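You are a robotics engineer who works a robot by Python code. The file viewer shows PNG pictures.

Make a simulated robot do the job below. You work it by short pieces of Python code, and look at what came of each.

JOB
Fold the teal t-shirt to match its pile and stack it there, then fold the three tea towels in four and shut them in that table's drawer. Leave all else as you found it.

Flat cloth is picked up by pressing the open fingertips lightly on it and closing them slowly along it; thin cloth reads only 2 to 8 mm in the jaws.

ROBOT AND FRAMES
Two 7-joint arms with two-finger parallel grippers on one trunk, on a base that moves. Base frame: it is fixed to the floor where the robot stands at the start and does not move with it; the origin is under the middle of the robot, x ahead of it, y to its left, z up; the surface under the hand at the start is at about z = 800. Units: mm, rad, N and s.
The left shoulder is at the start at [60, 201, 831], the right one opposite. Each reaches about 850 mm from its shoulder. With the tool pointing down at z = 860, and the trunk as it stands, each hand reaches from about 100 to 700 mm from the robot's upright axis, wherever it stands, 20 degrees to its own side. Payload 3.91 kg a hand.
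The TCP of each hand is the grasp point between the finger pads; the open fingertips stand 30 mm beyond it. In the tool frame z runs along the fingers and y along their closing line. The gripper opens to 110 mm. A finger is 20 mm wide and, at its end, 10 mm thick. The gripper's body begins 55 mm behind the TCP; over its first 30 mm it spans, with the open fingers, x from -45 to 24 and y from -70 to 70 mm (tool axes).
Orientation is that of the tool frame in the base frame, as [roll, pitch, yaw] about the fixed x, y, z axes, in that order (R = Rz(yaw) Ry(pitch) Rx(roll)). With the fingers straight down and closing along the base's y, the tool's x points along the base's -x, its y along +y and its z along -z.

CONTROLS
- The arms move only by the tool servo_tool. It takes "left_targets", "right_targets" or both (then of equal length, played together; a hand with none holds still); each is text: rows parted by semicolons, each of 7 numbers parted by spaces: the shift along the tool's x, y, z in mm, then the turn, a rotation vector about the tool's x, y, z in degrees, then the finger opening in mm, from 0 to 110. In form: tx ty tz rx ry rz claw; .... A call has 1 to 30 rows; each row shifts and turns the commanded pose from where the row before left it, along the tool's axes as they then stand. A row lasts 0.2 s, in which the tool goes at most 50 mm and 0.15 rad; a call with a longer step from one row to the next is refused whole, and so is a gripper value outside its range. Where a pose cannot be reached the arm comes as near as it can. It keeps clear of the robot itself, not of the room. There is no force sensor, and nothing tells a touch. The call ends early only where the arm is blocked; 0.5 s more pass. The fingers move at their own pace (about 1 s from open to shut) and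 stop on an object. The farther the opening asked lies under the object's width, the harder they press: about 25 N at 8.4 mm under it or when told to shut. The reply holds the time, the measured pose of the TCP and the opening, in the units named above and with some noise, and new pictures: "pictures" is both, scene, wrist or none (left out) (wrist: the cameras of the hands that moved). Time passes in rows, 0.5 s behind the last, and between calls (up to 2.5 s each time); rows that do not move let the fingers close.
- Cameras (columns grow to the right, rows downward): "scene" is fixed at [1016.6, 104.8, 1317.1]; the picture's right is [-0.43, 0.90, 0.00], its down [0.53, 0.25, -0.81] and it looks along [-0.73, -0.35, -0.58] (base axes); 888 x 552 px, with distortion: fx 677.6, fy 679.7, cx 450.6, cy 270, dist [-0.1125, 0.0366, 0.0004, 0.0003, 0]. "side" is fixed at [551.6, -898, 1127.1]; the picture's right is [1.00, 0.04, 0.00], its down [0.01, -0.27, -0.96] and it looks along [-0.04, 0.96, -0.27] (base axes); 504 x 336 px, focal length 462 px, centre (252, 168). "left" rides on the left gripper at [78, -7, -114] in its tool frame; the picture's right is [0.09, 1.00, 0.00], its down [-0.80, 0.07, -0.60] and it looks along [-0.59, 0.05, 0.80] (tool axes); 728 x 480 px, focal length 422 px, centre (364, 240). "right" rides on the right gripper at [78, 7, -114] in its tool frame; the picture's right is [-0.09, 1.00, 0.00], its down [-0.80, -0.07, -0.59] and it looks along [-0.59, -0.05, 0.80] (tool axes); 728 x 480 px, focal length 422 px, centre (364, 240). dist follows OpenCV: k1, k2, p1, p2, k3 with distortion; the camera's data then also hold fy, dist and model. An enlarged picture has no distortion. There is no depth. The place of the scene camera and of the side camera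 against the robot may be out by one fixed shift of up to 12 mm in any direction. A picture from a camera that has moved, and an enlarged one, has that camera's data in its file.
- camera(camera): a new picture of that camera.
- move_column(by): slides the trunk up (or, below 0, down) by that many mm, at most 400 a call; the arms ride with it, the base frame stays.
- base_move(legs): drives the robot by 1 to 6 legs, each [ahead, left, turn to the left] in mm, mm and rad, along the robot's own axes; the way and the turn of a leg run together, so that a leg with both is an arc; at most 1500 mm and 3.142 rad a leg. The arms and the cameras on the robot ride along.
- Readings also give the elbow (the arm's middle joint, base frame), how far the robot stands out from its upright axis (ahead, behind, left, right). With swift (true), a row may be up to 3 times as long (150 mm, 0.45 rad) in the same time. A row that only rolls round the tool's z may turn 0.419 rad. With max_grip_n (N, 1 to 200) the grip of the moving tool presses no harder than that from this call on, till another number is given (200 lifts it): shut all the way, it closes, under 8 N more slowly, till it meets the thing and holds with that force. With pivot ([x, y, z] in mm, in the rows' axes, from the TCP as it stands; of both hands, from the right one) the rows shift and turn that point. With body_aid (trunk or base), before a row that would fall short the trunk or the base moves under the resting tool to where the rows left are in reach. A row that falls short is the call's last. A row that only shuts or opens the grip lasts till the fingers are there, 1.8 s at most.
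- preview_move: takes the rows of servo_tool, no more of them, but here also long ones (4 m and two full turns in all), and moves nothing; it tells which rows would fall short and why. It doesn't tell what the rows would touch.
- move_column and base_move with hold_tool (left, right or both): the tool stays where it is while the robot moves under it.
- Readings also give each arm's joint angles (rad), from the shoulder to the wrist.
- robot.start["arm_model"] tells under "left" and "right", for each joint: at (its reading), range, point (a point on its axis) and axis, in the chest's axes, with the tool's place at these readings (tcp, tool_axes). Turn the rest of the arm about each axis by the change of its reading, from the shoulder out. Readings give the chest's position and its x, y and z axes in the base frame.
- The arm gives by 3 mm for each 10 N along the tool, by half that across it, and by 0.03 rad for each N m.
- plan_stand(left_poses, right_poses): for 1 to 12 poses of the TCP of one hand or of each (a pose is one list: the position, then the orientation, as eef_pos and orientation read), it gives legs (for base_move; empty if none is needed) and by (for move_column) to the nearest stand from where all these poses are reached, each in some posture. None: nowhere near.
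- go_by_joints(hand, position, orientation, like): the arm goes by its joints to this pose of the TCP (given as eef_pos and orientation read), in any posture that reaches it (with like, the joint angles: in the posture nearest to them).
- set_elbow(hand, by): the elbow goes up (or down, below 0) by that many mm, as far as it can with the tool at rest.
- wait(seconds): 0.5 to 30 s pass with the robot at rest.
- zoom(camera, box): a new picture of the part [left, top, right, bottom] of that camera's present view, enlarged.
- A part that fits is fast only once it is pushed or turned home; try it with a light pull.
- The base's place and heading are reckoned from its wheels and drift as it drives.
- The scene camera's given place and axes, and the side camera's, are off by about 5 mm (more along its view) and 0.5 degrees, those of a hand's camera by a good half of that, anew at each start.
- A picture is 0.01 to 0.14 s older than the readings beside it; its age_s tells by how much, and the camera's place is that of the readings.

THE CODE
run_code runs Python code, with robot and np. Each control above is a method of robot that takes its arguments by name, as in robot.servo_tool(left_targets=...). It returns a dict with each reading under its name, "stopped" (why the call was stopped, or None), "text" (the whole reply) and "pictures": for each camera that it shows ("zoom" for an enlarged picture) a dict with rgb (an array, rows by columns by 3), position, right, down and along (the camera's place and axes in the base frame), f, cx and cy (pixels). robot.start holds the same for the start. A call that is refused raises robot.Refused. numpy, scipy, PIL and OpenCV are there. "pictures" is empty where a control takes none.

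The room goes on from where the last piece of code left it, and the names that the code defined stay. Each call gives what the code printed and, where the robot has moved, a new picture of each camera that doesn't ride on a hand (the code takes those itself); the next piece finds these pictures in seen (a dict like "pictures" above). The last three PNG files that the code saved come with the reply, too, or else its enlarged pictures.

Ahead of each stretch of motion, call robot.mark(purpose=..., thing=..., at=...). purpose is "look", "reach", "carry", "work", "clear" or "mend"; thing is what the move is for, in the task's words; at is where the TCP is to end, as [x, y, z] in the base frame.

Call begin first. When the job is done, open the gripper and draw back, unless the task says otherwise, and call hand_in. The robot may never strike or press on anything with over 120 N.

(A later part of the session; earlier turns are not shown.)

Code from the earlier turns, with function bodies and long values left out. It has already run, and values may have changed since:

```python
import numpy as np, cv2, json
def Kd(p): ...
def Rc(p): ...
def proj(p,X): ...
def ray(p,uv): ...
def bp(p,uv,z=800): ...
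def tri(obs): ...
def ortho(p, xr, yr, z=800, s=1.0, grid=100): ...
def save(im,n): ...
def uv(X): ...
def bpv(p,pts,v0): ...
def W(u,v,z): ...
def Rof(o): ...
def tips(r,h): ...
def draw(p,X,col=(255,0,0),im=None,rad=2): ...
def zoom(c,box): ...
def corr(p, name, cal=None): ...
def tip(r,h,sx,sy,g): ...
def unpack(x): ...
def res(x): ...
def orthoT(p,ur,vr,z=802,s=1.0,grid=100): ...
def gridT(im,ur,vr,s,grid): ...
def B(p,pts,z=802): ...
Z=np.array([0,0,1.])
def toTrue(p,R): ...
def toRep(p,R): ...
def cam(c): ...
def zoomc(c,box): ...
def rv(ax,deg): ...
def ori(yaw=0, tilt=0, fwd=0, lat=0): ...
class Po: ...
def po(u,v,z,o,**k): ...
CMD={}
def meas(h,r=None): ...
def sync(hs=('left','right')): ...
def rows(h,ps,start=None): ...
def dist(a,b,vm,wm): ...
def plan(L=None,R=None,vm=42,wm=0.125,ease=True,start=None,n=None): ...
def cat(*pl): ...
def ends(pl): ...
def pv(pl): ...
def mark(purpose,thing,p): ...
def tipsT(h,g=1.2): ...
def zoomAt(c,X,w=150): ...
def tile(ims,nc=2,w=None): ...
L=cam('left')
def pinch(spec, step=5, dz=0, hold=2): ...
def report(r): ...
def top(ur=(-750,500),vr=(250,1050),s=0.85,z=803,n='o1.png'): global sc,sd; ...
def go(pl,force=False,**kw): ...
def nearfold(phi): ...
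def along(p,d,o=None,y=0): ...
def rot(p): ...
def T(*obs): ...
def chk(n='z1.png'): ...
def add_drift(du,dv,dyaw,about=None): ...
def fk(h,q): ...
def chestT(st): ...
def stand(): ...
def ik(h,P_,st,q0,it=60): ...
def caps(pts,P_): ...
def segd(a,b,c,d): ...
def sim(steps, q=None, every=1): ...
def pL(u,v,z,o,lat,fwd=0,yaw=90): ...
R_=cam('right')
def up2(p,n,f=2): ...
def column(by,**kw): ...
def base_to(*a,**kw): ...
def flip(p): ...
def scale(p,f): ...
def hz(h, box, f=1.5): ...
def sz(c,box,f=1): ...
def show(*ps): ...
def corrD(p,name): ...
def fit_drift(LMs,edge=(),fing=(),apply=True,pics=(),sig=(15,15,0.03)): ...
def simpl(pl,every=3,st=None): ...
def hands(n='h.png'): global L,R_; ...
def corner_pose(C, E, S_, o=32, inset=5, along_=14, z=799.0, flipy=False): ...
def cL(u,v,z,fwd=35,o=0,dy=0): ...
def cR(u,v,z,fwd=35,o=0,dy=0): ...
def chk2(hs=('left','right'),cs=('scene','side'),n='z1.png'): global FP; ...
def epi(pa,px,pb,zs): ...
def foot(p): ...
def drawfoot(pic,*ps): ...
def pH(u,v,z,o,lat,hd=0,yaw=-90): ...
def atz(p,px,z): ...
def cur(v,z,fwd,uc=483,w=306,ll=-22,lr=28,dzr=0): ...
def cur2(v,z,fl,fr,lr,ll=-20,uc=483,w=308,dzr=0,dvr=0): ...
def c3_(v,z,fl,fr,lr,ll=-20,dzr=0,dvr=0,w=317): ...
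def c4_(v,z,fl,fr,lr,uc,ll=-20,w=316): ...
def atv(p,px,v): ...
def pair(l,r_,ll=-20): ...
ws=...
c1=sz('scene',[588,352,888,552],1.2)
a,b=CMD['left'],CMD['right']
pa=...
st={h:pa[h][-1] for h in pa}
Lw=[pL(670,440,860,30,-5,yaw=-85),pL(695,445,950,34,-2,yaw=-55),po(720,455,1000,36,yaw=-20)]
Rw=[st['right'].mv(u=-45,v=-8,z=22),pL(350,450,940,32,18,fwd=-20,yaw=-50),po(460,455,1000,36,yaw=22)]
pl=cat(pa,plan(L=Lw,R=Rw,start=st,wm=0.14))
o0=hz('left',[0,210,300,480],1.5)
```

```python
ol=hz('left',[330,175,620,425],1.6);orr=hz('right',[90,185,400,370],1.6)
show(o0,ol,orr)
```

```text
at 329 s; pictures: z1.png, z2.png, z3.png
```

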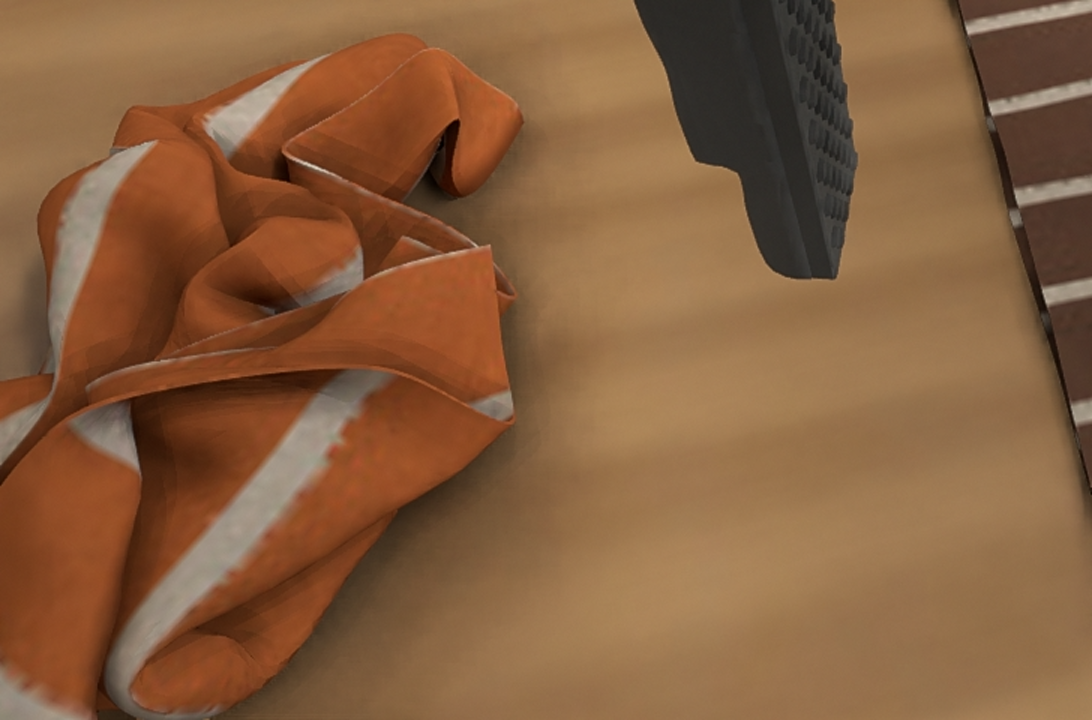

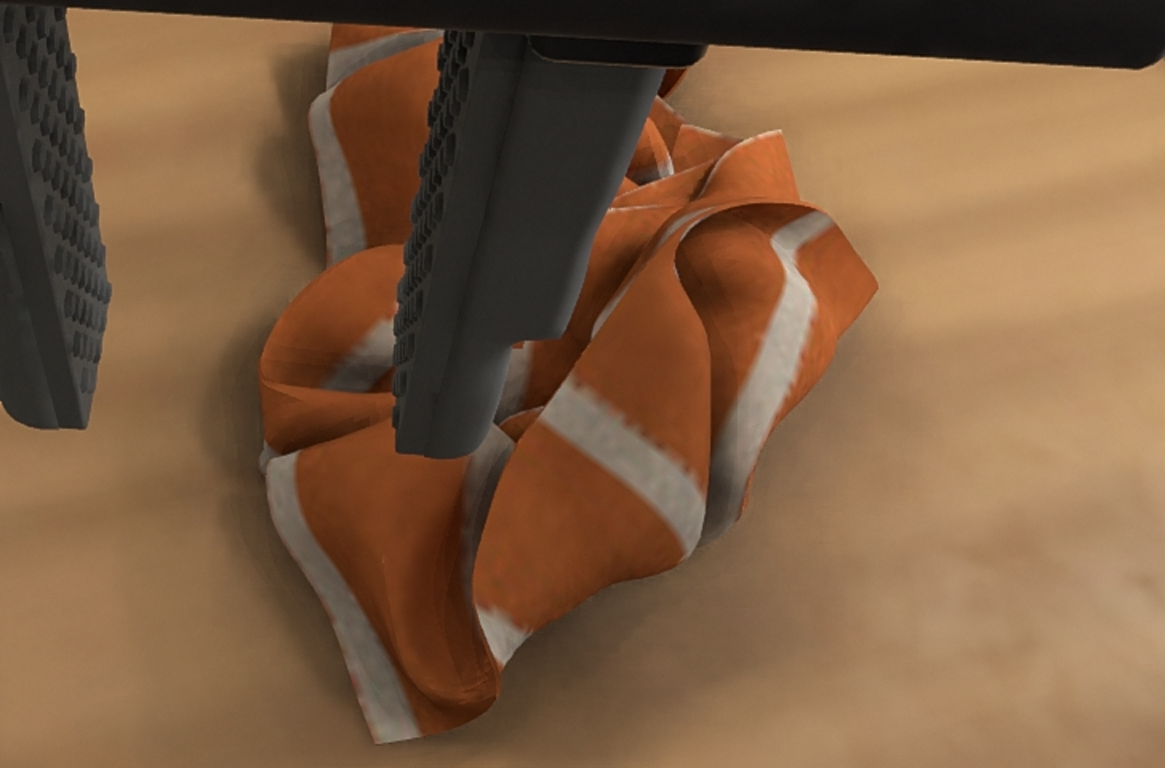

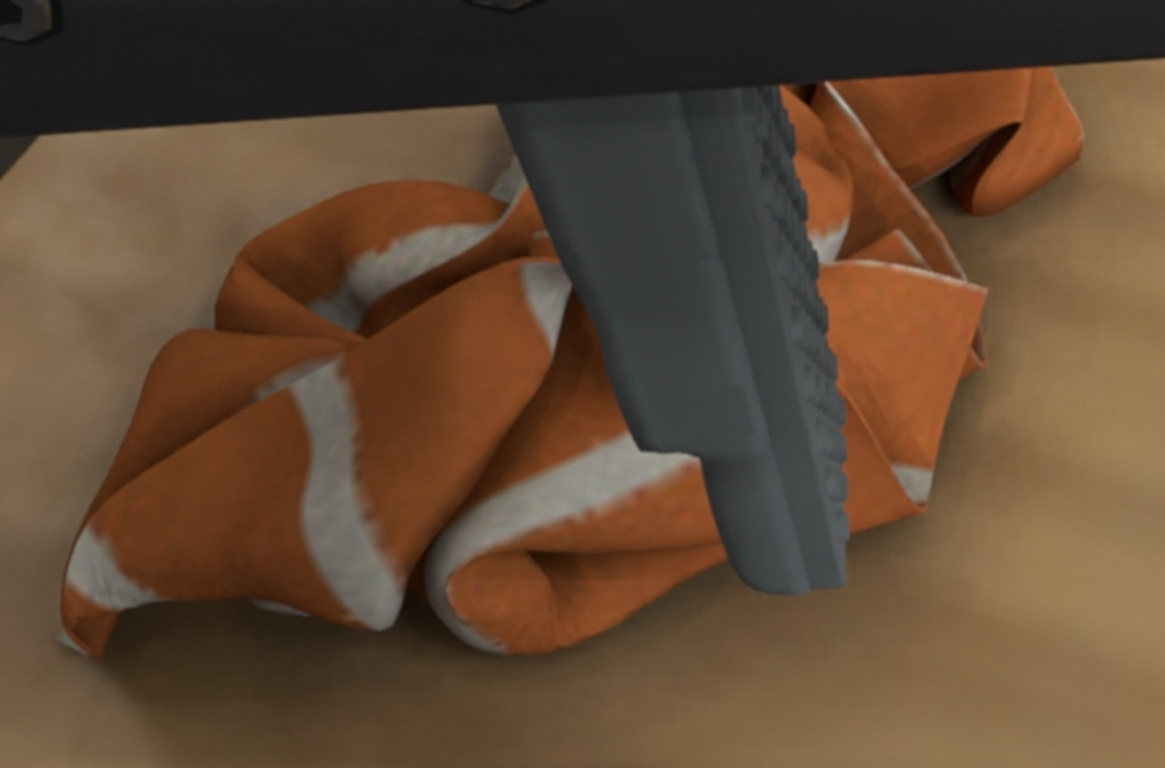

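```python
os_=sz('side',[326,102,406,155],2.4);show(os_)
print(B(R_,[(548,228)],803),B(L,[(600,472),(725,433),(270,400),(280,470)],799.5))
```

```text
[[665.8 693.4 803. ]] [[ 896.7  381.2  799.5]
 [ 789.6  378.7  799.5]
 [1120.2  495.7  799.5]
 [1120.2  444.4  799.5]]
at 329 s; pictures: z1.png
```

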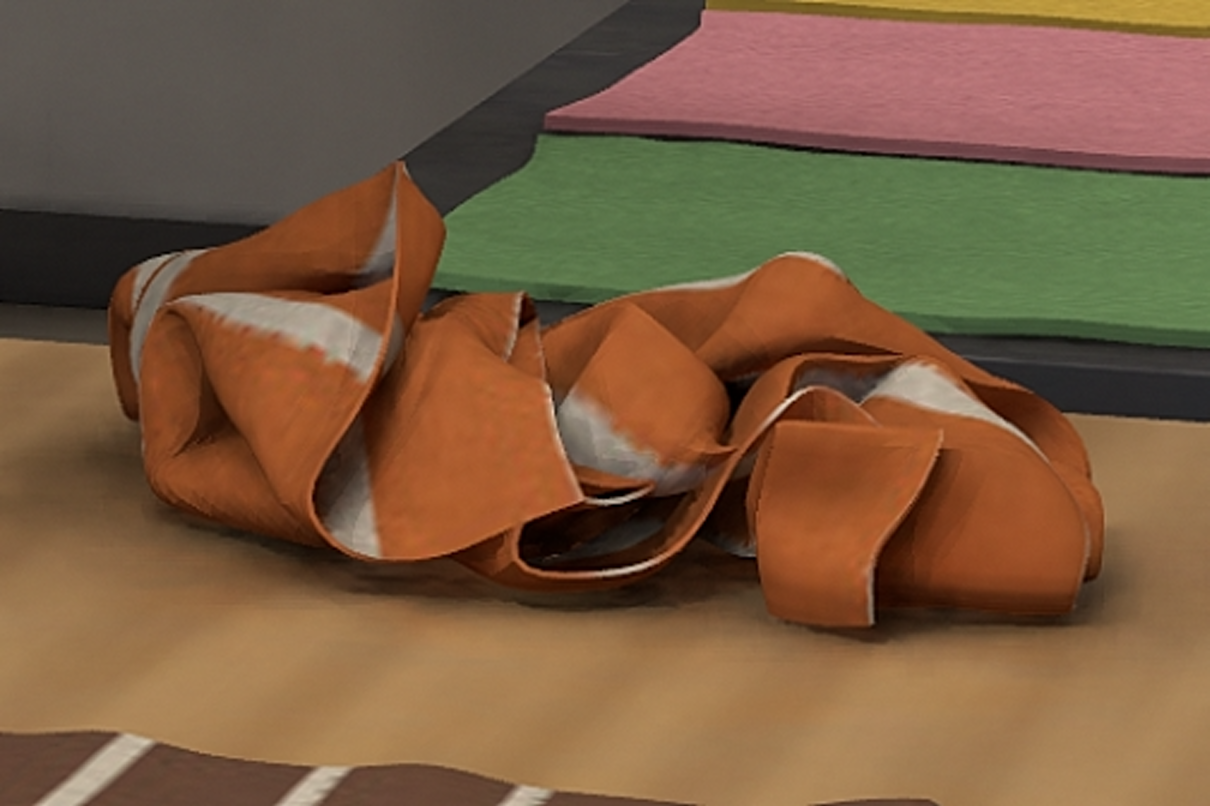

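```python
print('P',T((ol,(780,130)),(orr,(987,290))),T((ol,(780,130)),(orr,(987,290)),(os_,(583,498))),T((o0,(490,246)),(orr,(987,290))))
print('P short edge stripe',T((o0,(511,392)),(orr,(934,470))),T((os_,(378,557)),(orr,(934,470))))
print('P long edge',T((o0,(403,263)),(orr,(880,265))))
print('second tip',T((o0,(403,237)),(orr,(897,230))),T((os_,(655,485)),(orr,(897,230))))
print('loop',T((o0,(513,297)),(orr,(985,365))),T((os_,(520,565)),(orr,(985,365))))
print('far flap bottom',T((o0,(522,120)),(orr,(1083,145))),T((os_,(872,627)),(orr,(1083,145))))
print('far flap near',T((o0,(460,197)),(orr,(977,213))),T((os_,(770,618)),(orr,(977,213))))
print('far flap top',T((o0,(435,48)),(os_,(940,432))),'notch',T((o0,(458,120)),(orr,(1020,123))))
print('edge peak',T((o0,(285,152)),(orr,(826,84))))
z1=sz('side',[368,125,398,145],2);show(z1)
```

```text
P (array([843.1, 586.6, 832.5]), np.float64(1.0)) (array([842.1, 588.3, 828.4]), np.float64(8.9)) (array([843.1, 586.5, 829.4]), np.float64(8.6))
P short edge stripe (array([842.4, 542.8, 815.8]), np.float64(11.1)) (array([843.6, 546. , 810.9]), np.float64(8.6))
P long edge (array([874.8, 595.6, 815.8]), np.float64(6.0))
second tip (array([869.7, 597. , 829.7]), np.float64(8.7)) (array([870.8, 599.4, 826.1]), np.float64(9.0))
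loop (array([838.7, 570.6, 822. ]), np.float64(8.0)) (array([840.7, 576.7, 812.2]), np.float64(7.4))
far flap bottom (array([831.5, 631.9, 833.5]), np.float64(14.3)) (array([836.7, 652.7, 807.5]), np.float64(16.0))
far flap near (array([852.5, 607.9, 829.3]), np.float64(9.4)) (array([859.3, 627.5, 801.7]), np.float64(10.7))
far flap top (array([854.6, 658.1, 843.5]), np.float64(0.5)) notch (array([846. , 623.5, 848.9]), np.float64(8.5))
edge peak (array([892.8, 615.8, 858.3]), np.float64(2.5))
at 329 s; pictures: z1.png
```

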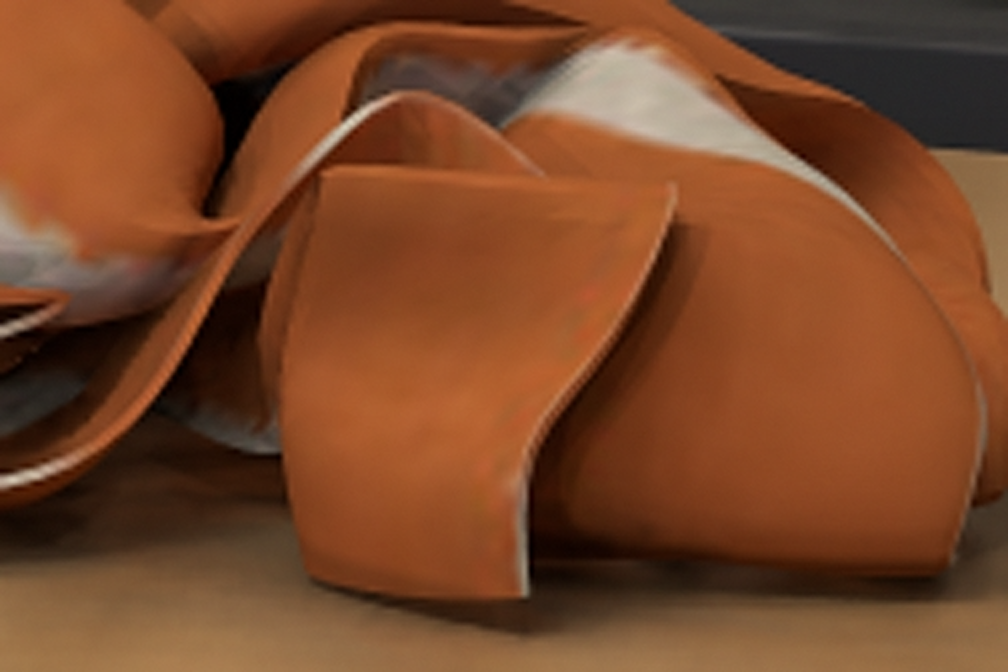

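```python
r1=hz('left',[375,350,475,425],1.3);r2=hz('right',[95,290,190,360],1.3);r3=sz('side',[326,110,356,135],1.8)
show(r1,r2,r3)
print(T((ol,(378,742)),(orr,(58,637))),T((ol,(497,695)),(orr,(65,590))),T((ol,(490,620)),(orr,(85,530))),T((ol,(268,470)),(orr,(180,335))))
```

```text
(array([1019.3,  453.9,  805.7]), np.float64(1.1)) (array([996. , 451.5, 843.9]), np.float64(15.6)) (array([993.8, 463.4, 853. ]), np.float64(6.6)) (array([1027.8,  524.1,  822.4]), np.float64(1.3))
at 329 s; pictures: z1.png, z2.png, z3.png
```

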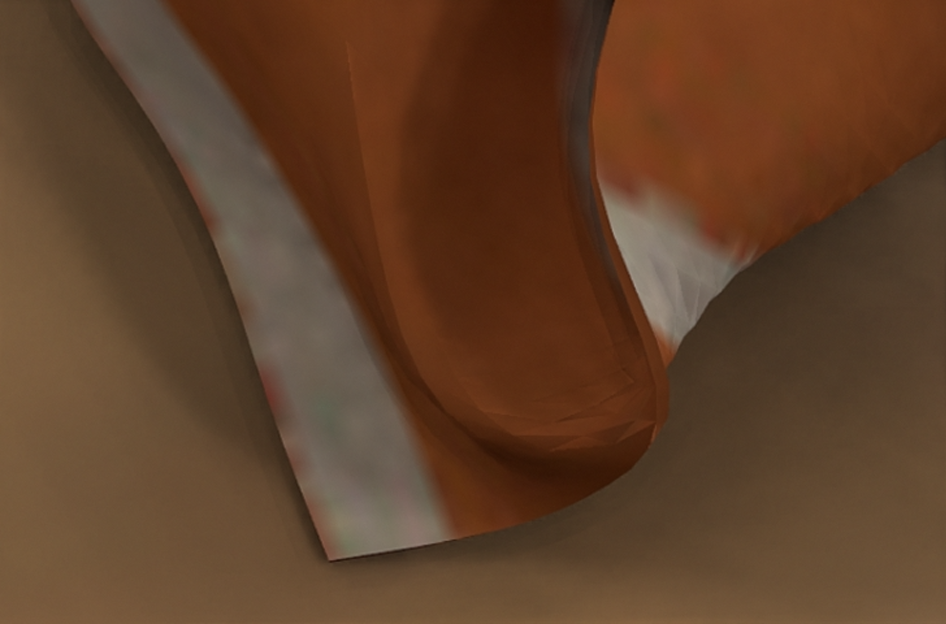

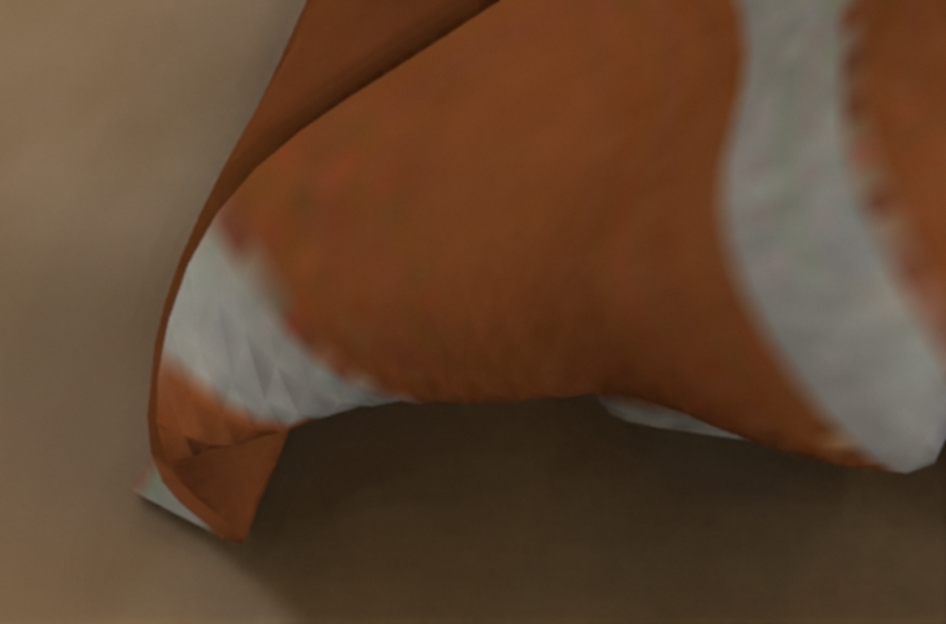

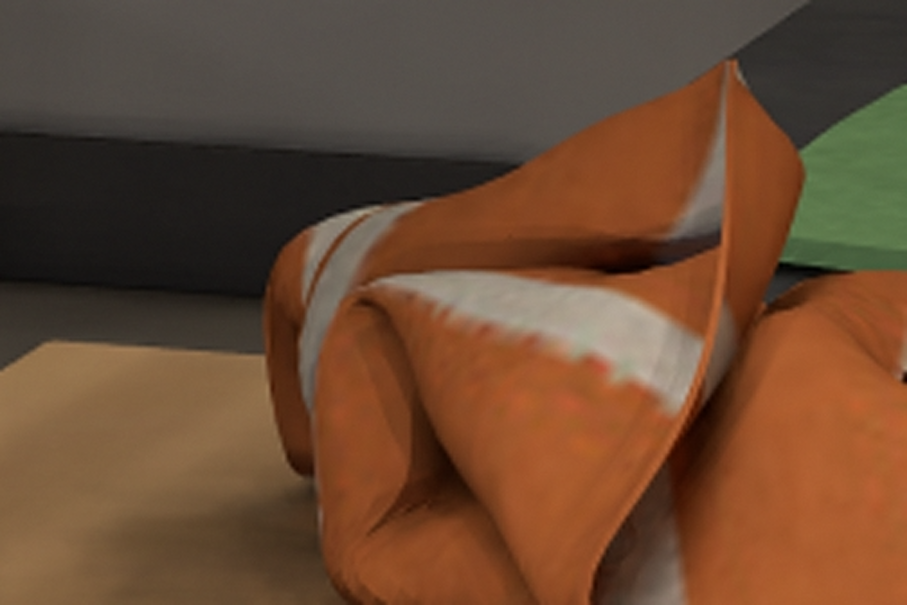

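```python
def pP(u,v,z,o,lat=58,roll=0,hd=0):
    # (u,v,z) = the leading edge of the lower (-y) pad
    R=rv(Z,hd)@pL(0,0,0,0,lat,yaw=0).R;R=rv(R[:,2],roll)@R
    return Po(W(u,v,z)+R[:,1]*o/2,R,o)
for ro in(-15,15): print(ro,np.round(uv(pP(0,0,0,0,roll=ro).R.T),2).tolist())
```

```text
-15 [[-0.1, -1.0, -0.2], [0.5, -0.3, 0.8], [0.8, -0.0, -0.5]]
15 [[0.1, -1.0, 0.2], [0.5, 0.3, 0.8], [0.8, -0.0, -0.5]]
at 329 s; pictures: none, as the robot has not moved
```

```python
pre=pP(808,582,836,30,roll=-15)
pl=plan(R=[pL(770,530,920,32,30,yaw=10),pre]);simpl(pl,5)
mark('reach','orange tea towel',pP(860,582,834,30,roll=-15))
go(pl)
hands();c1=hz('right',[250,230,550,430],1.5);show(c1)
```

```text
0  l e0 q[-0.9 -0.1 -0.7  1.7 -0.4  1.6 -0.1] elb[1122  154 1237] | r e0 q[-0.5  0.4  0.3  1.6 -0.3  1.5  0.5] elb[ 529  269 1244] | gap 126
5  l e0 q[-0.9 -0.1 -0.7  1.7 -0.4  1.6 -0.1] elb[1122  154 1237] | r e0 q[-0.   0.4  0.3  1.8  0.2  0.9  0. ] elb[ 481  298 1221] | gap 229
9  l e0 q[-0.9 -0.1 -0.7  1.7 -0.4  1.6 -0.1] elb[1122  154 1237] | r e0 q[ 0.3  0.7  0.5  1.8  0.5  0.7 -0.5] elb[ 440  384 1142] | gap 254
t 332.7 stopped None | chest [786.8 110.4 929.3] hd -2.6
  left tip(u,v,z)=[1052.9  458.  1001.3] dir=[ 0.002 -0.001 -1.   ] y=[0.938 0.346 0.002] o=35.6 err [-0.5 -0.4  1. ] elb [1128.5  201.8 1237.9] q [-0.89 -0.09 -0.68  1.71 -0.4   1.57 -0.12]
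  right tip(u,v,z)=[814.4 579.7 847.2] dir=[ 0.849  0.005 -0.529] y=[ 0.512 -0.26   0.819] o=30.2 err [-1.3  1.6 -1. ] elb [ 432.1  407.4 1143.7] q [ 0.28  0.73  0.55  1.77  0.49  0.69 -0.52]
at 333 s; pictures: scene, side, h.png, z1.png
```

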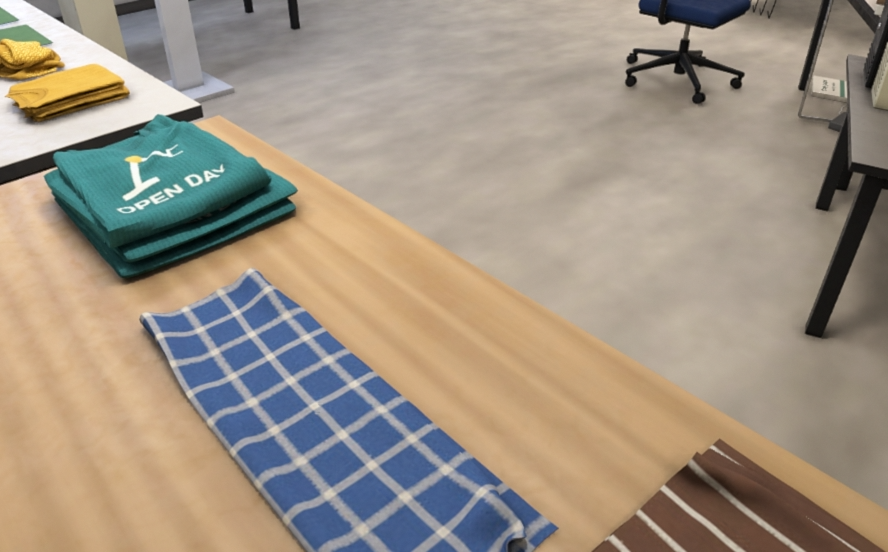

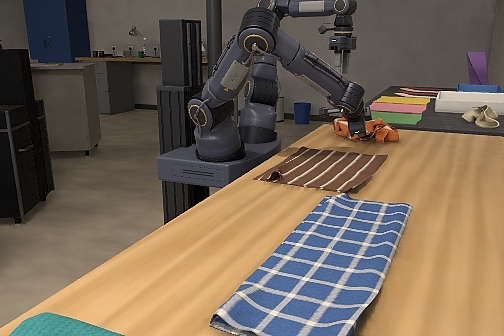

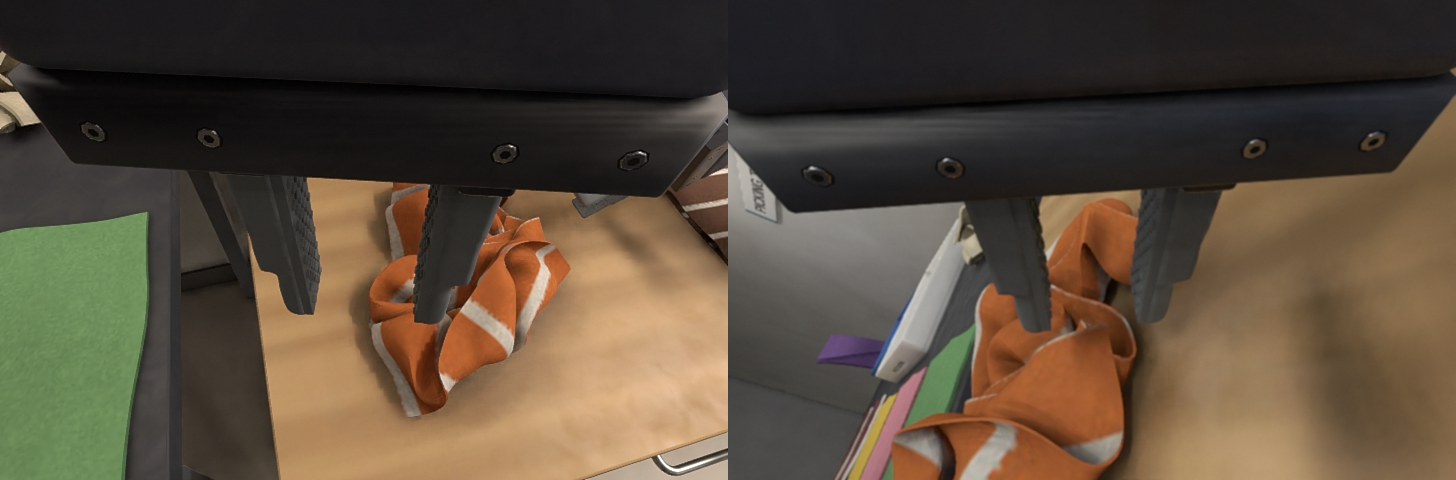

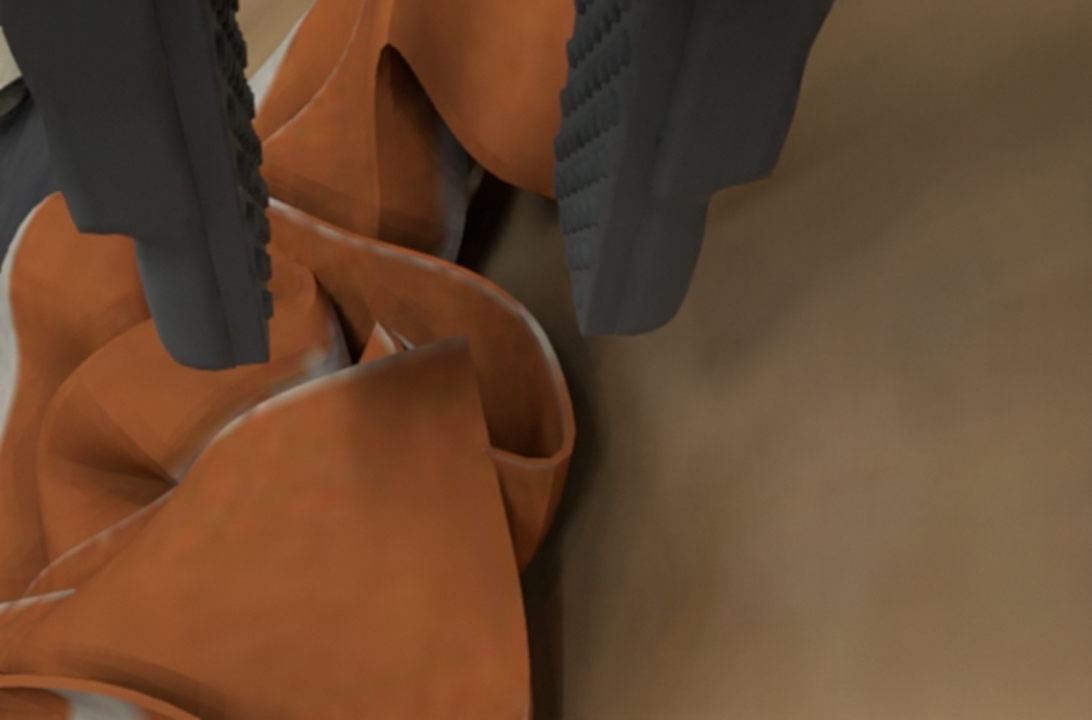

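```python
print('P',T((c1,(468,337)),(ol,(780,130)),(orr,(987,290))))
print('tip2',T((c1,(378,322)),(orr,(897,230))))
print('loop',T((c1,(568,455)),(orr,(985,365))))
print('stripe',T((R_,(394,432)),(orr,(934,470))))
im=c1['rgb'].copy()
for k,p in enumerate([pP(836,584,825,30,roll=-15),pP(850,584,826,30,roll=-15),pP(864,583,837,30,roll=-15)]):
    q=proj(c1,foot(p))
    for j in(0,4): cv2.polylines(im,[q[j:j+4].astype(np.int32)],True,[(0,255,0),(0,200,255),(255,0,255)][k],1)
save(im,'z1.png')
for px in [(350,368),(270,405),(220,440),(490,450),(520,570)]:
    d=ray(c1,[px])[0];o=c1['position'];X=np.array([o+d*(z-o[2])/d[2] for z in (820,830,840,850)]);print(px,np.round(uv(X)).tolist(),np.round(proj(orr,X)).tolist())
```

```text
P (array([841.8, 589.3, 828.5]), np.float64(10.8))
tip2 (array([871.9, 603. , 825.4]), np.float64(3.1))
loop (array([842. , 580.7, 809.4]), np.float64(2.7))
stripe (array([844.6, 548.4, 809.2]), np.float64(2.1))
(350, 368) [[890.0, 604.0, 820.0], [869.0, 593.0, 830.0], [847.0, 583.0, 840.0], [826.0, 572.0, 850.0]] [[833.0, 222.0], [896.0, 250.0], [965.0, 281.0], [1040.0, 315.0]]
(270, 405) [[919.0, 606.0, 820.0], [895.0, 595.0, 830.0], [870.0, 584.0, 840.0], [846.0, 574.0, 850.0]] [[731.0, 191.0], [799.0, 221.0], [875.0, 254.0], [957.0, 289.0]]
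(220, 440) [[939.0, 604.0, 820.0], [912.0, 594.0, 830.0], [886.0, 583.0, 840.0], [859.0, 573.0, 850.0]] [[660.0, 179.0], [732.0, 209.0], [812.0, 242.0], [900.0, 279.0]]
(490, 450) [[844.0, 578.0, 820.0], [827.0, 571.0, 830.0], [811.0, 563.0, 840.0], [794.0, 555.0, 850.0]] [[974.0, 346.0], [1031.0, 367.0], [1092.0, 390.0], [1160.0, 415.0]]
(520, 570) [[833.0, 561.0, 820.0], [818.0, 555.0, 830.0], [802.0, 549.0, 840.0], [787.0, 543.0, 850.0]] [[994.0, 416.0], [1051.0, 433.0], [1113.0, 451.0], [1180.0, 471.0]]
at 333 s; pictures: z1.png
```

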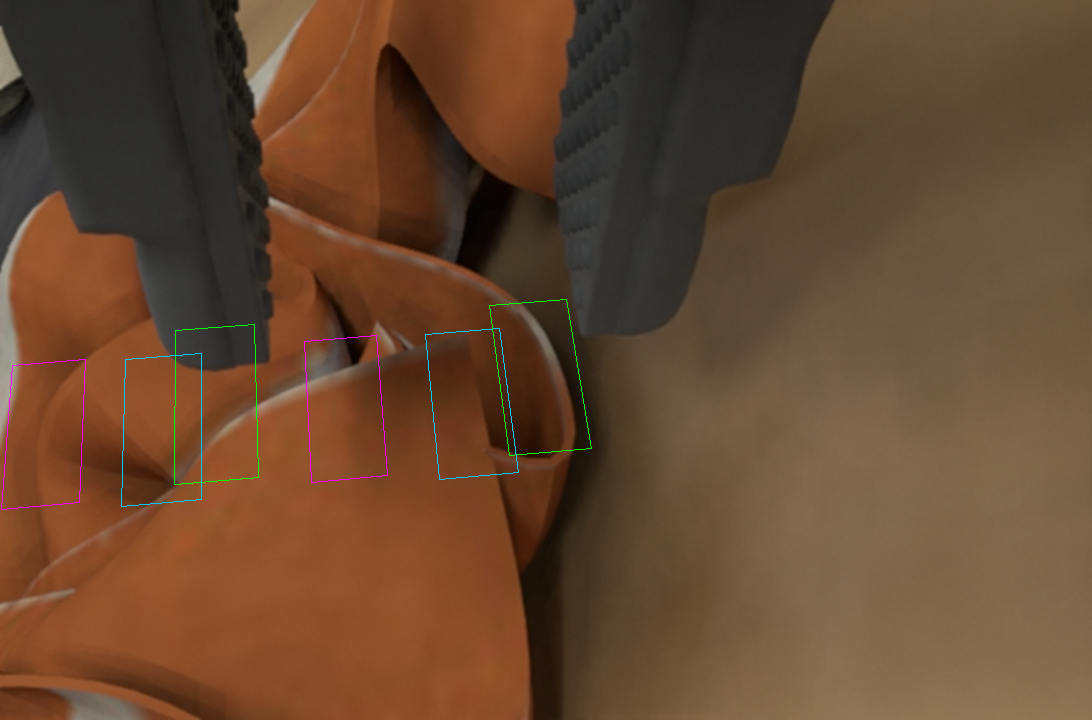

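```python
ps=[pP(828,586,824,30,roll=-22,hd=8),pP(840,585,822.5,30,roll=-22,hd=8),pP(848,584,823,30,roll=-22,hd=8),pP(853,583,828,30,roll=-22,hd=8),pP(857,581,836,30,roll=-22,hd=8)]
pl=plan(R=ps,vm=9,wm=0.08);print(len(pl['right']))
go(pl)
c1=hz('right',[250,230,550,430],1.5);c2=hz('left',[490,180,640,280],1.2);show(c1,c2)
```

```text
9
t 335.0 stopped None | chest [786.9 110.5 929.3] hd -2.6
  left tip(u,v,z)=[1053.   458.  1001.3] dir=[ 0.002 -0.001 -1.   ] y=[0.938 0.346 0.002] o=35.6 err [-0.4 -0.5  1. ] elb [1128.5  201.8 1237.9] q [-0.89 -0.09 -0.68  1.71 -0.4   1.57 -0.12]
  right tip(u,v,z)=[863.2 572.6 848.8] dir=[ 0.839 -0.116 -0.531] y=[ 0.436 -0.441  0.785] o=30.2 err [-0.3 -1.8  1. ] elb [ 458.3  442.1 1125.6] q [ 0.16  0.84  0.55  1.65  0.39  0.76 -0.57]
at 335 s; pictures: scene, side, z1.png, z2.png
```

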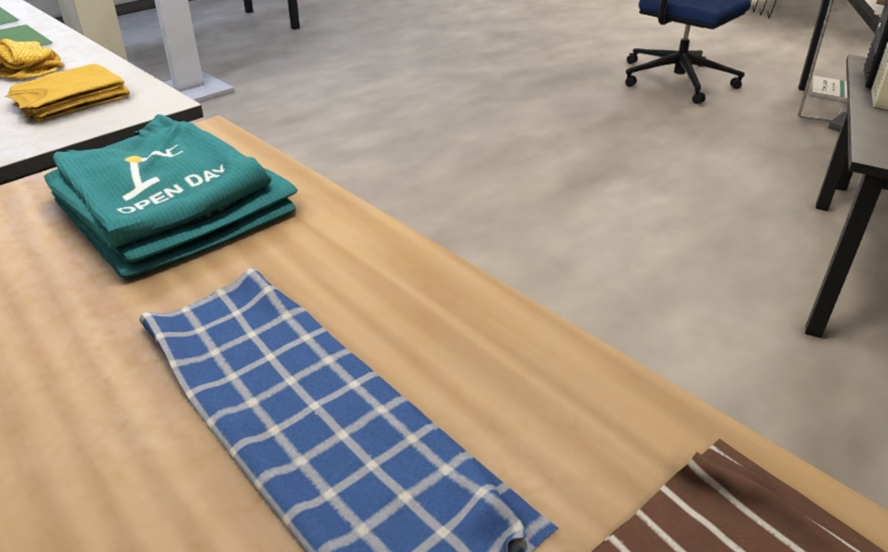

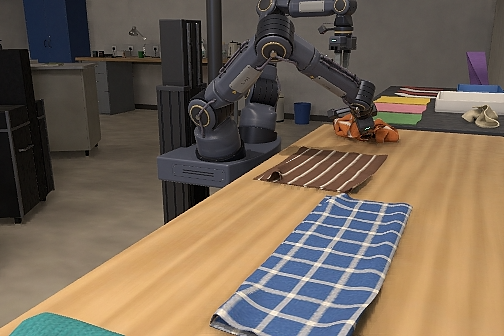

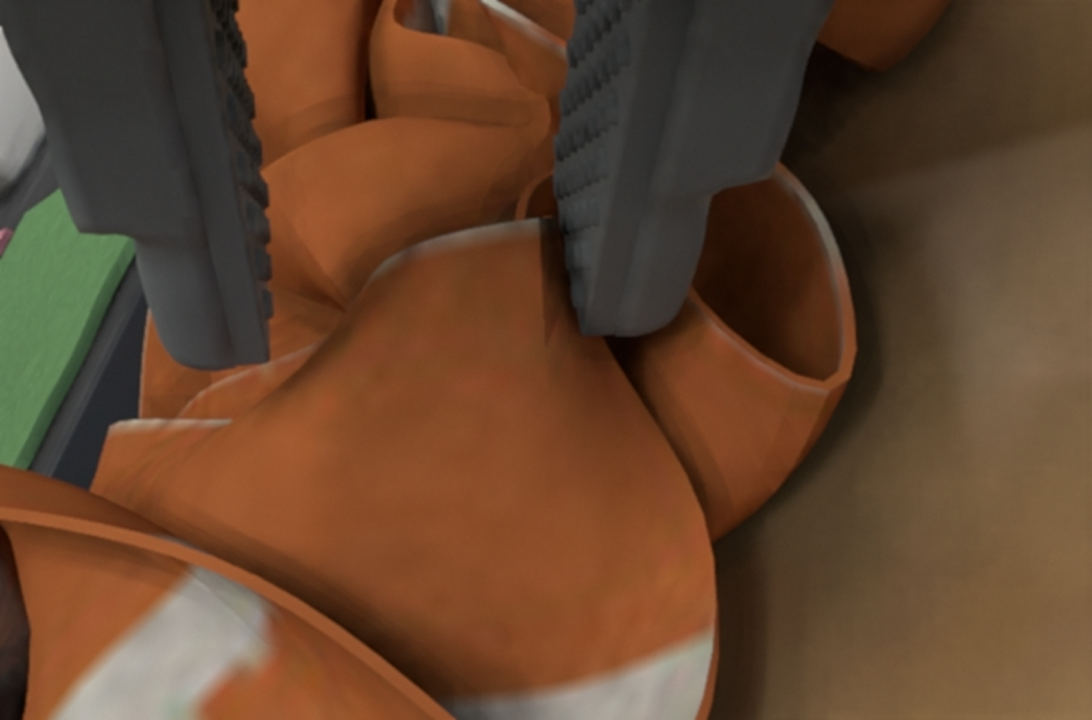

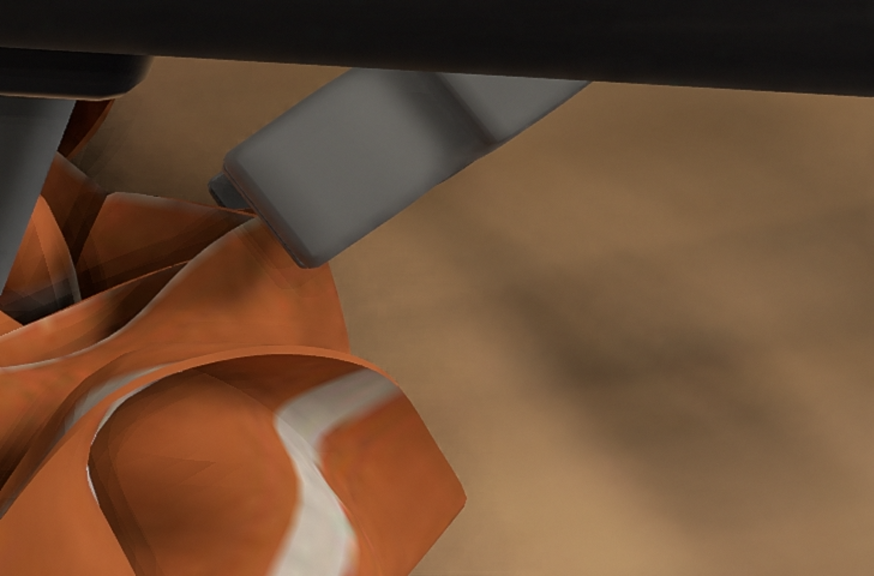

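```python
g=CMD['right']
g2=Po(g.tip+g.R[:,2]*11+g.R[:,0]*5+g.R[:,1]*3,g.R,30)
ps=[Po((g.tip+g2.tip)/2,g.R,30),g2]+[Po(g2.tip+g.R[:,1]*(30-max(o,4))/2+g.R[:,2]*k,g.R,o) for o,k in((24,1),(18,2),(12,3),(6,4),(0,4.5),(0,5))]
go({'right':ps})
c1=hz('right',[250,230,550,430],1.5);c2=hz('left',[470,180,620,280],1.2);show(c1,c2)
```

```text
t 337.0 stopped None | chest [787.  110.4 929.3] hd -2.6
  left tip(u,v,z)=[1053.2  458.  1001.3] dir=[ 0.002 -0.001 -1.   ] y=[0.938 0.346 0.002] o=35.6 err [-0.3 -0.4  1. ] elb [1128.5  201.8 1237.9] q [-0.89 -0.09 -0.68  1.71 -0.4   1.57 -0.12]
  right tip(u,v,z)=[882.  560.6 852.2] dir=[ 0.839 -0.117 -0.531] y=[ 0.436 -0.438  0.786] o=3.4 err [-0.3 -0.4  1.9] elb [ 468.4  440.3 1132.6] q [ 0.13  0.83  0.56  1.68  0.4   0.7  -0.55]
at 337 s; pictures: scene, side, z1.png, z2.png
```

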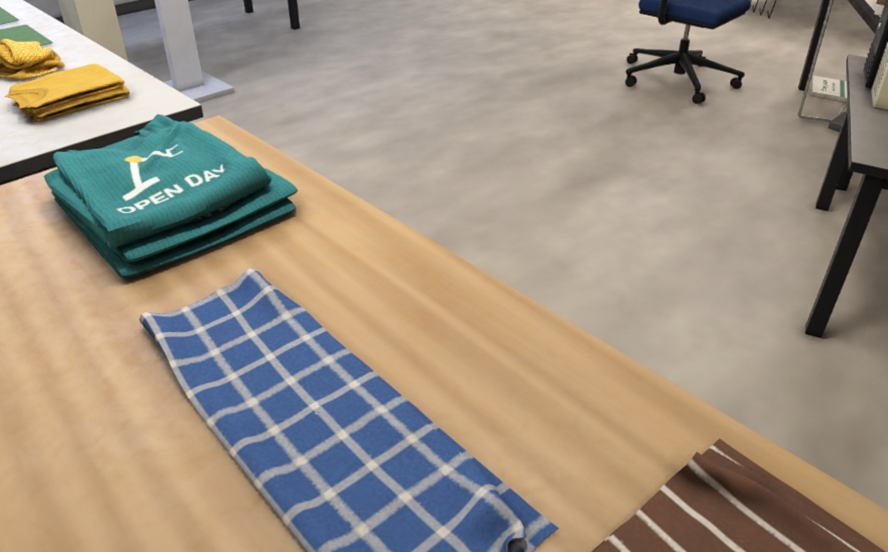

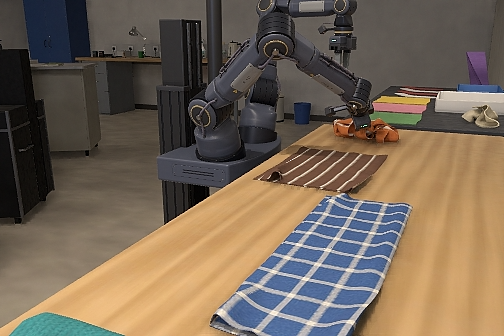

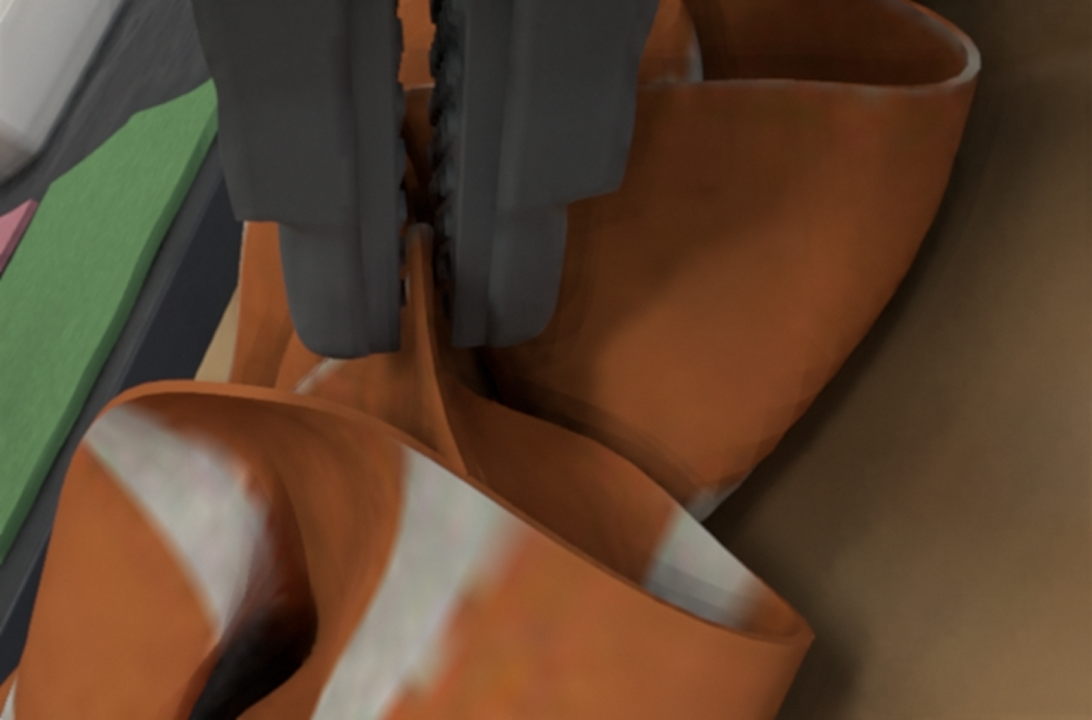

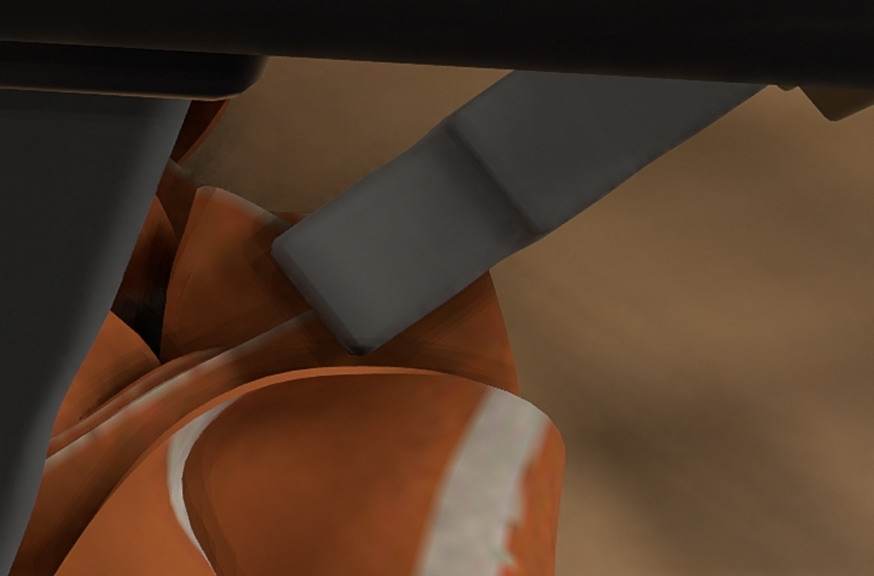

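```python
g=CMD['right']
Rw=[Po(W(858,566,888),g.R,0),pL(800,540,925,0,42,yaw=-40),pL(745,495,905,0,30,yaw=-75),pL(712,468,865,0,22,yaw=-90)]
Lw=[po(1050,460,990,36,yaw=-30),po(1040,462,960,36,yaw=-55),po(1025,464,920,34,yaw=-78),po(1015,465,890,34,yaw=-90)]
pl=plan(L=Lw,R=Rw,vm=32);simpl(pl,6)
mark('work','orange tea towel',Rw[-1])
go(pl)
hands();show(sz('side',[300,100,420,180],2))
```

```text
0  l e0 q[-0.9 -0.1 -0.7  1.7 -0.4  1.5 -0.2] elb[1122  155 1239] | r e0 q[ 0.1  0.8  0.6  1.7  0.4  0.8 -0.5] elb[ 471  406 1140] | gap 207
6  l e0 q[-0.9 -0.1 -0.7  1.8 -0.4  1.5 -0.5] elb[1118  159 1241] | r e0 q[0.  0.5 0.4 1.7 0.5 0.8 0.1] elb[ 480  334 1204] | gap 208
12  l e0 q[-0.9 -0.  -0.7  1.8 -0.4  1.4 -0.8] elb[1112  164 1243] | r e0 q[-0.2  0.4  0.1  1.8  0.3  0.9  1. ] elb[ 499  283 1235] | gap 206
18  l e0 q[-0.9  0.1 -0.8  2.  -0.3  1.2 -1.3] elb[1087  186 1252] | r e0 q[-0.4  0.2 -0.1  2.   0.1  0.9  1.8] elb[ 496  236 1248] | gap 205
19  l e0 q[-0.9  0.1 -0.8  2.  -0.3  1.1 -1.3] elb[1084  189 1253] | r e0 q[-0.4  0.2 -0.1  2.   0.1  0.9  1.8] elb[ 497  235 1248] | gap 205
t 342.2 stopped None | chest [786.8 110.  929.3] hd -2.6
  left tip(u,v,z)=[1015.1  465.9  890.1] dir=[ 0.002 -0.002 -1.   ] y=[-0.     1.    -0.002] o=33.8 err [0.1 0.9 0.1] elb [1087.9  236.5 1250.2] q [-0.83  0.07 -0.72  1.99 -0.33  1.16 -1.32]
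  right tip(u,v,z)=[712.3 471.1 864.7] dir=[ 0.373  0.001 -0.928] y=[0.002 1.    0.001] o=3.4 err [ 0.3  3.1 -0.3] elb [ 496.6  262.5 1248.5] q [-0.37  0.22 -0.08  2.04  0.06  0.87  1.81]
at 342 s; pictures: scene, side, h.png, z1.png
```

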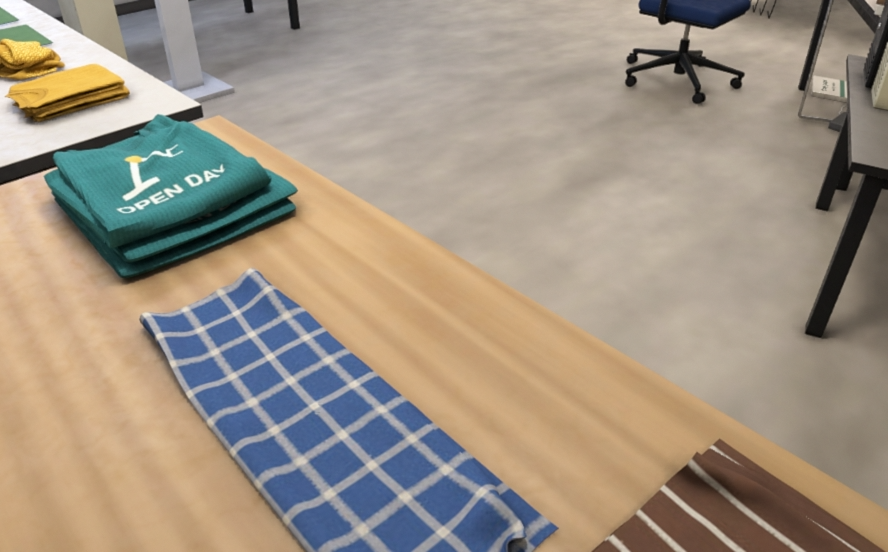

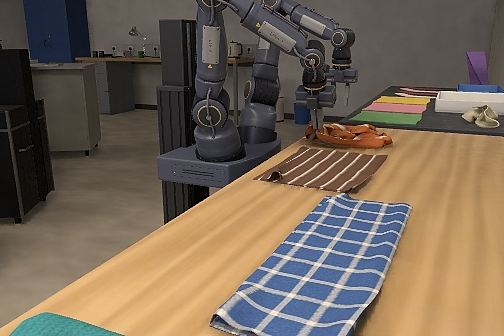

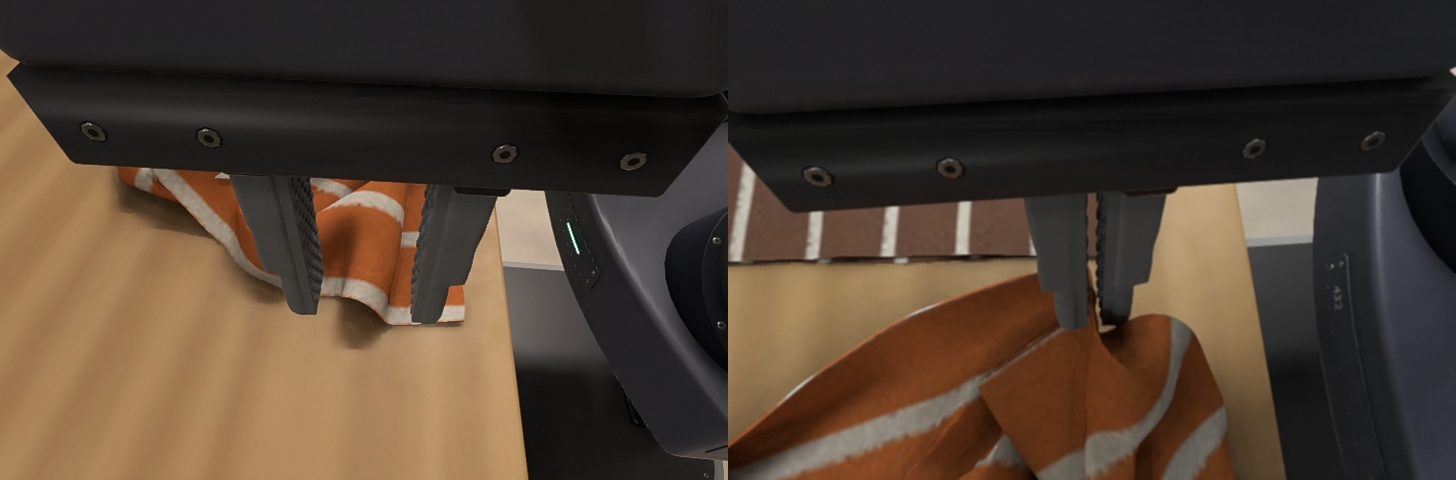

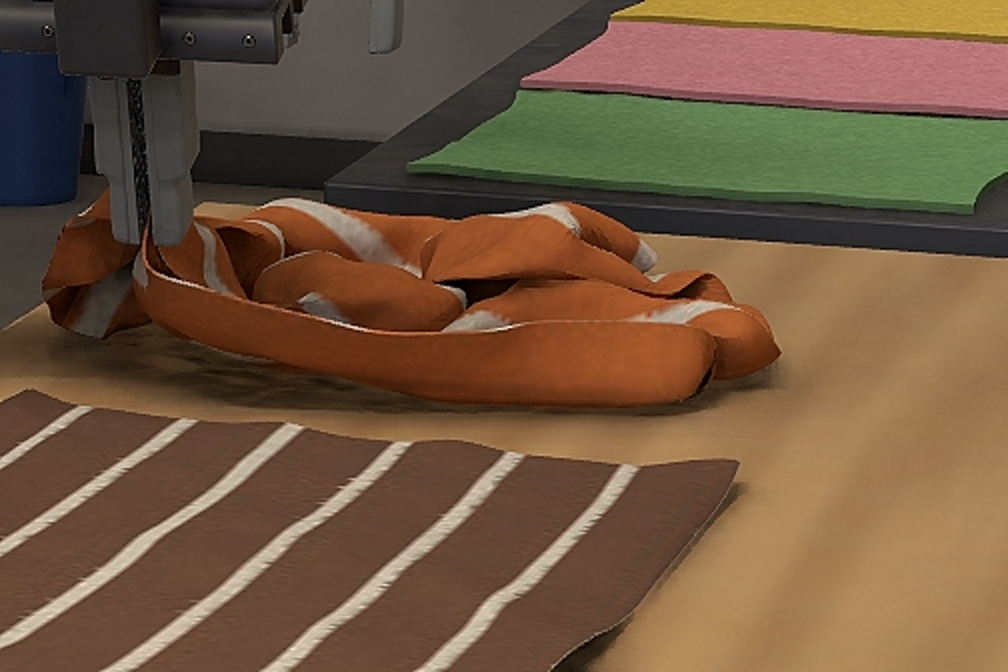

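```python
c1=hz('right',[230,220,500,420],1.6);c2=sz('side',[300,112,345,142],2);c3=hz('left',[300,200,500,350],1.3);show(c1,c2,c3)
```

```text
at 342 s; pictures: z1.png, z2.png, z3.png
```

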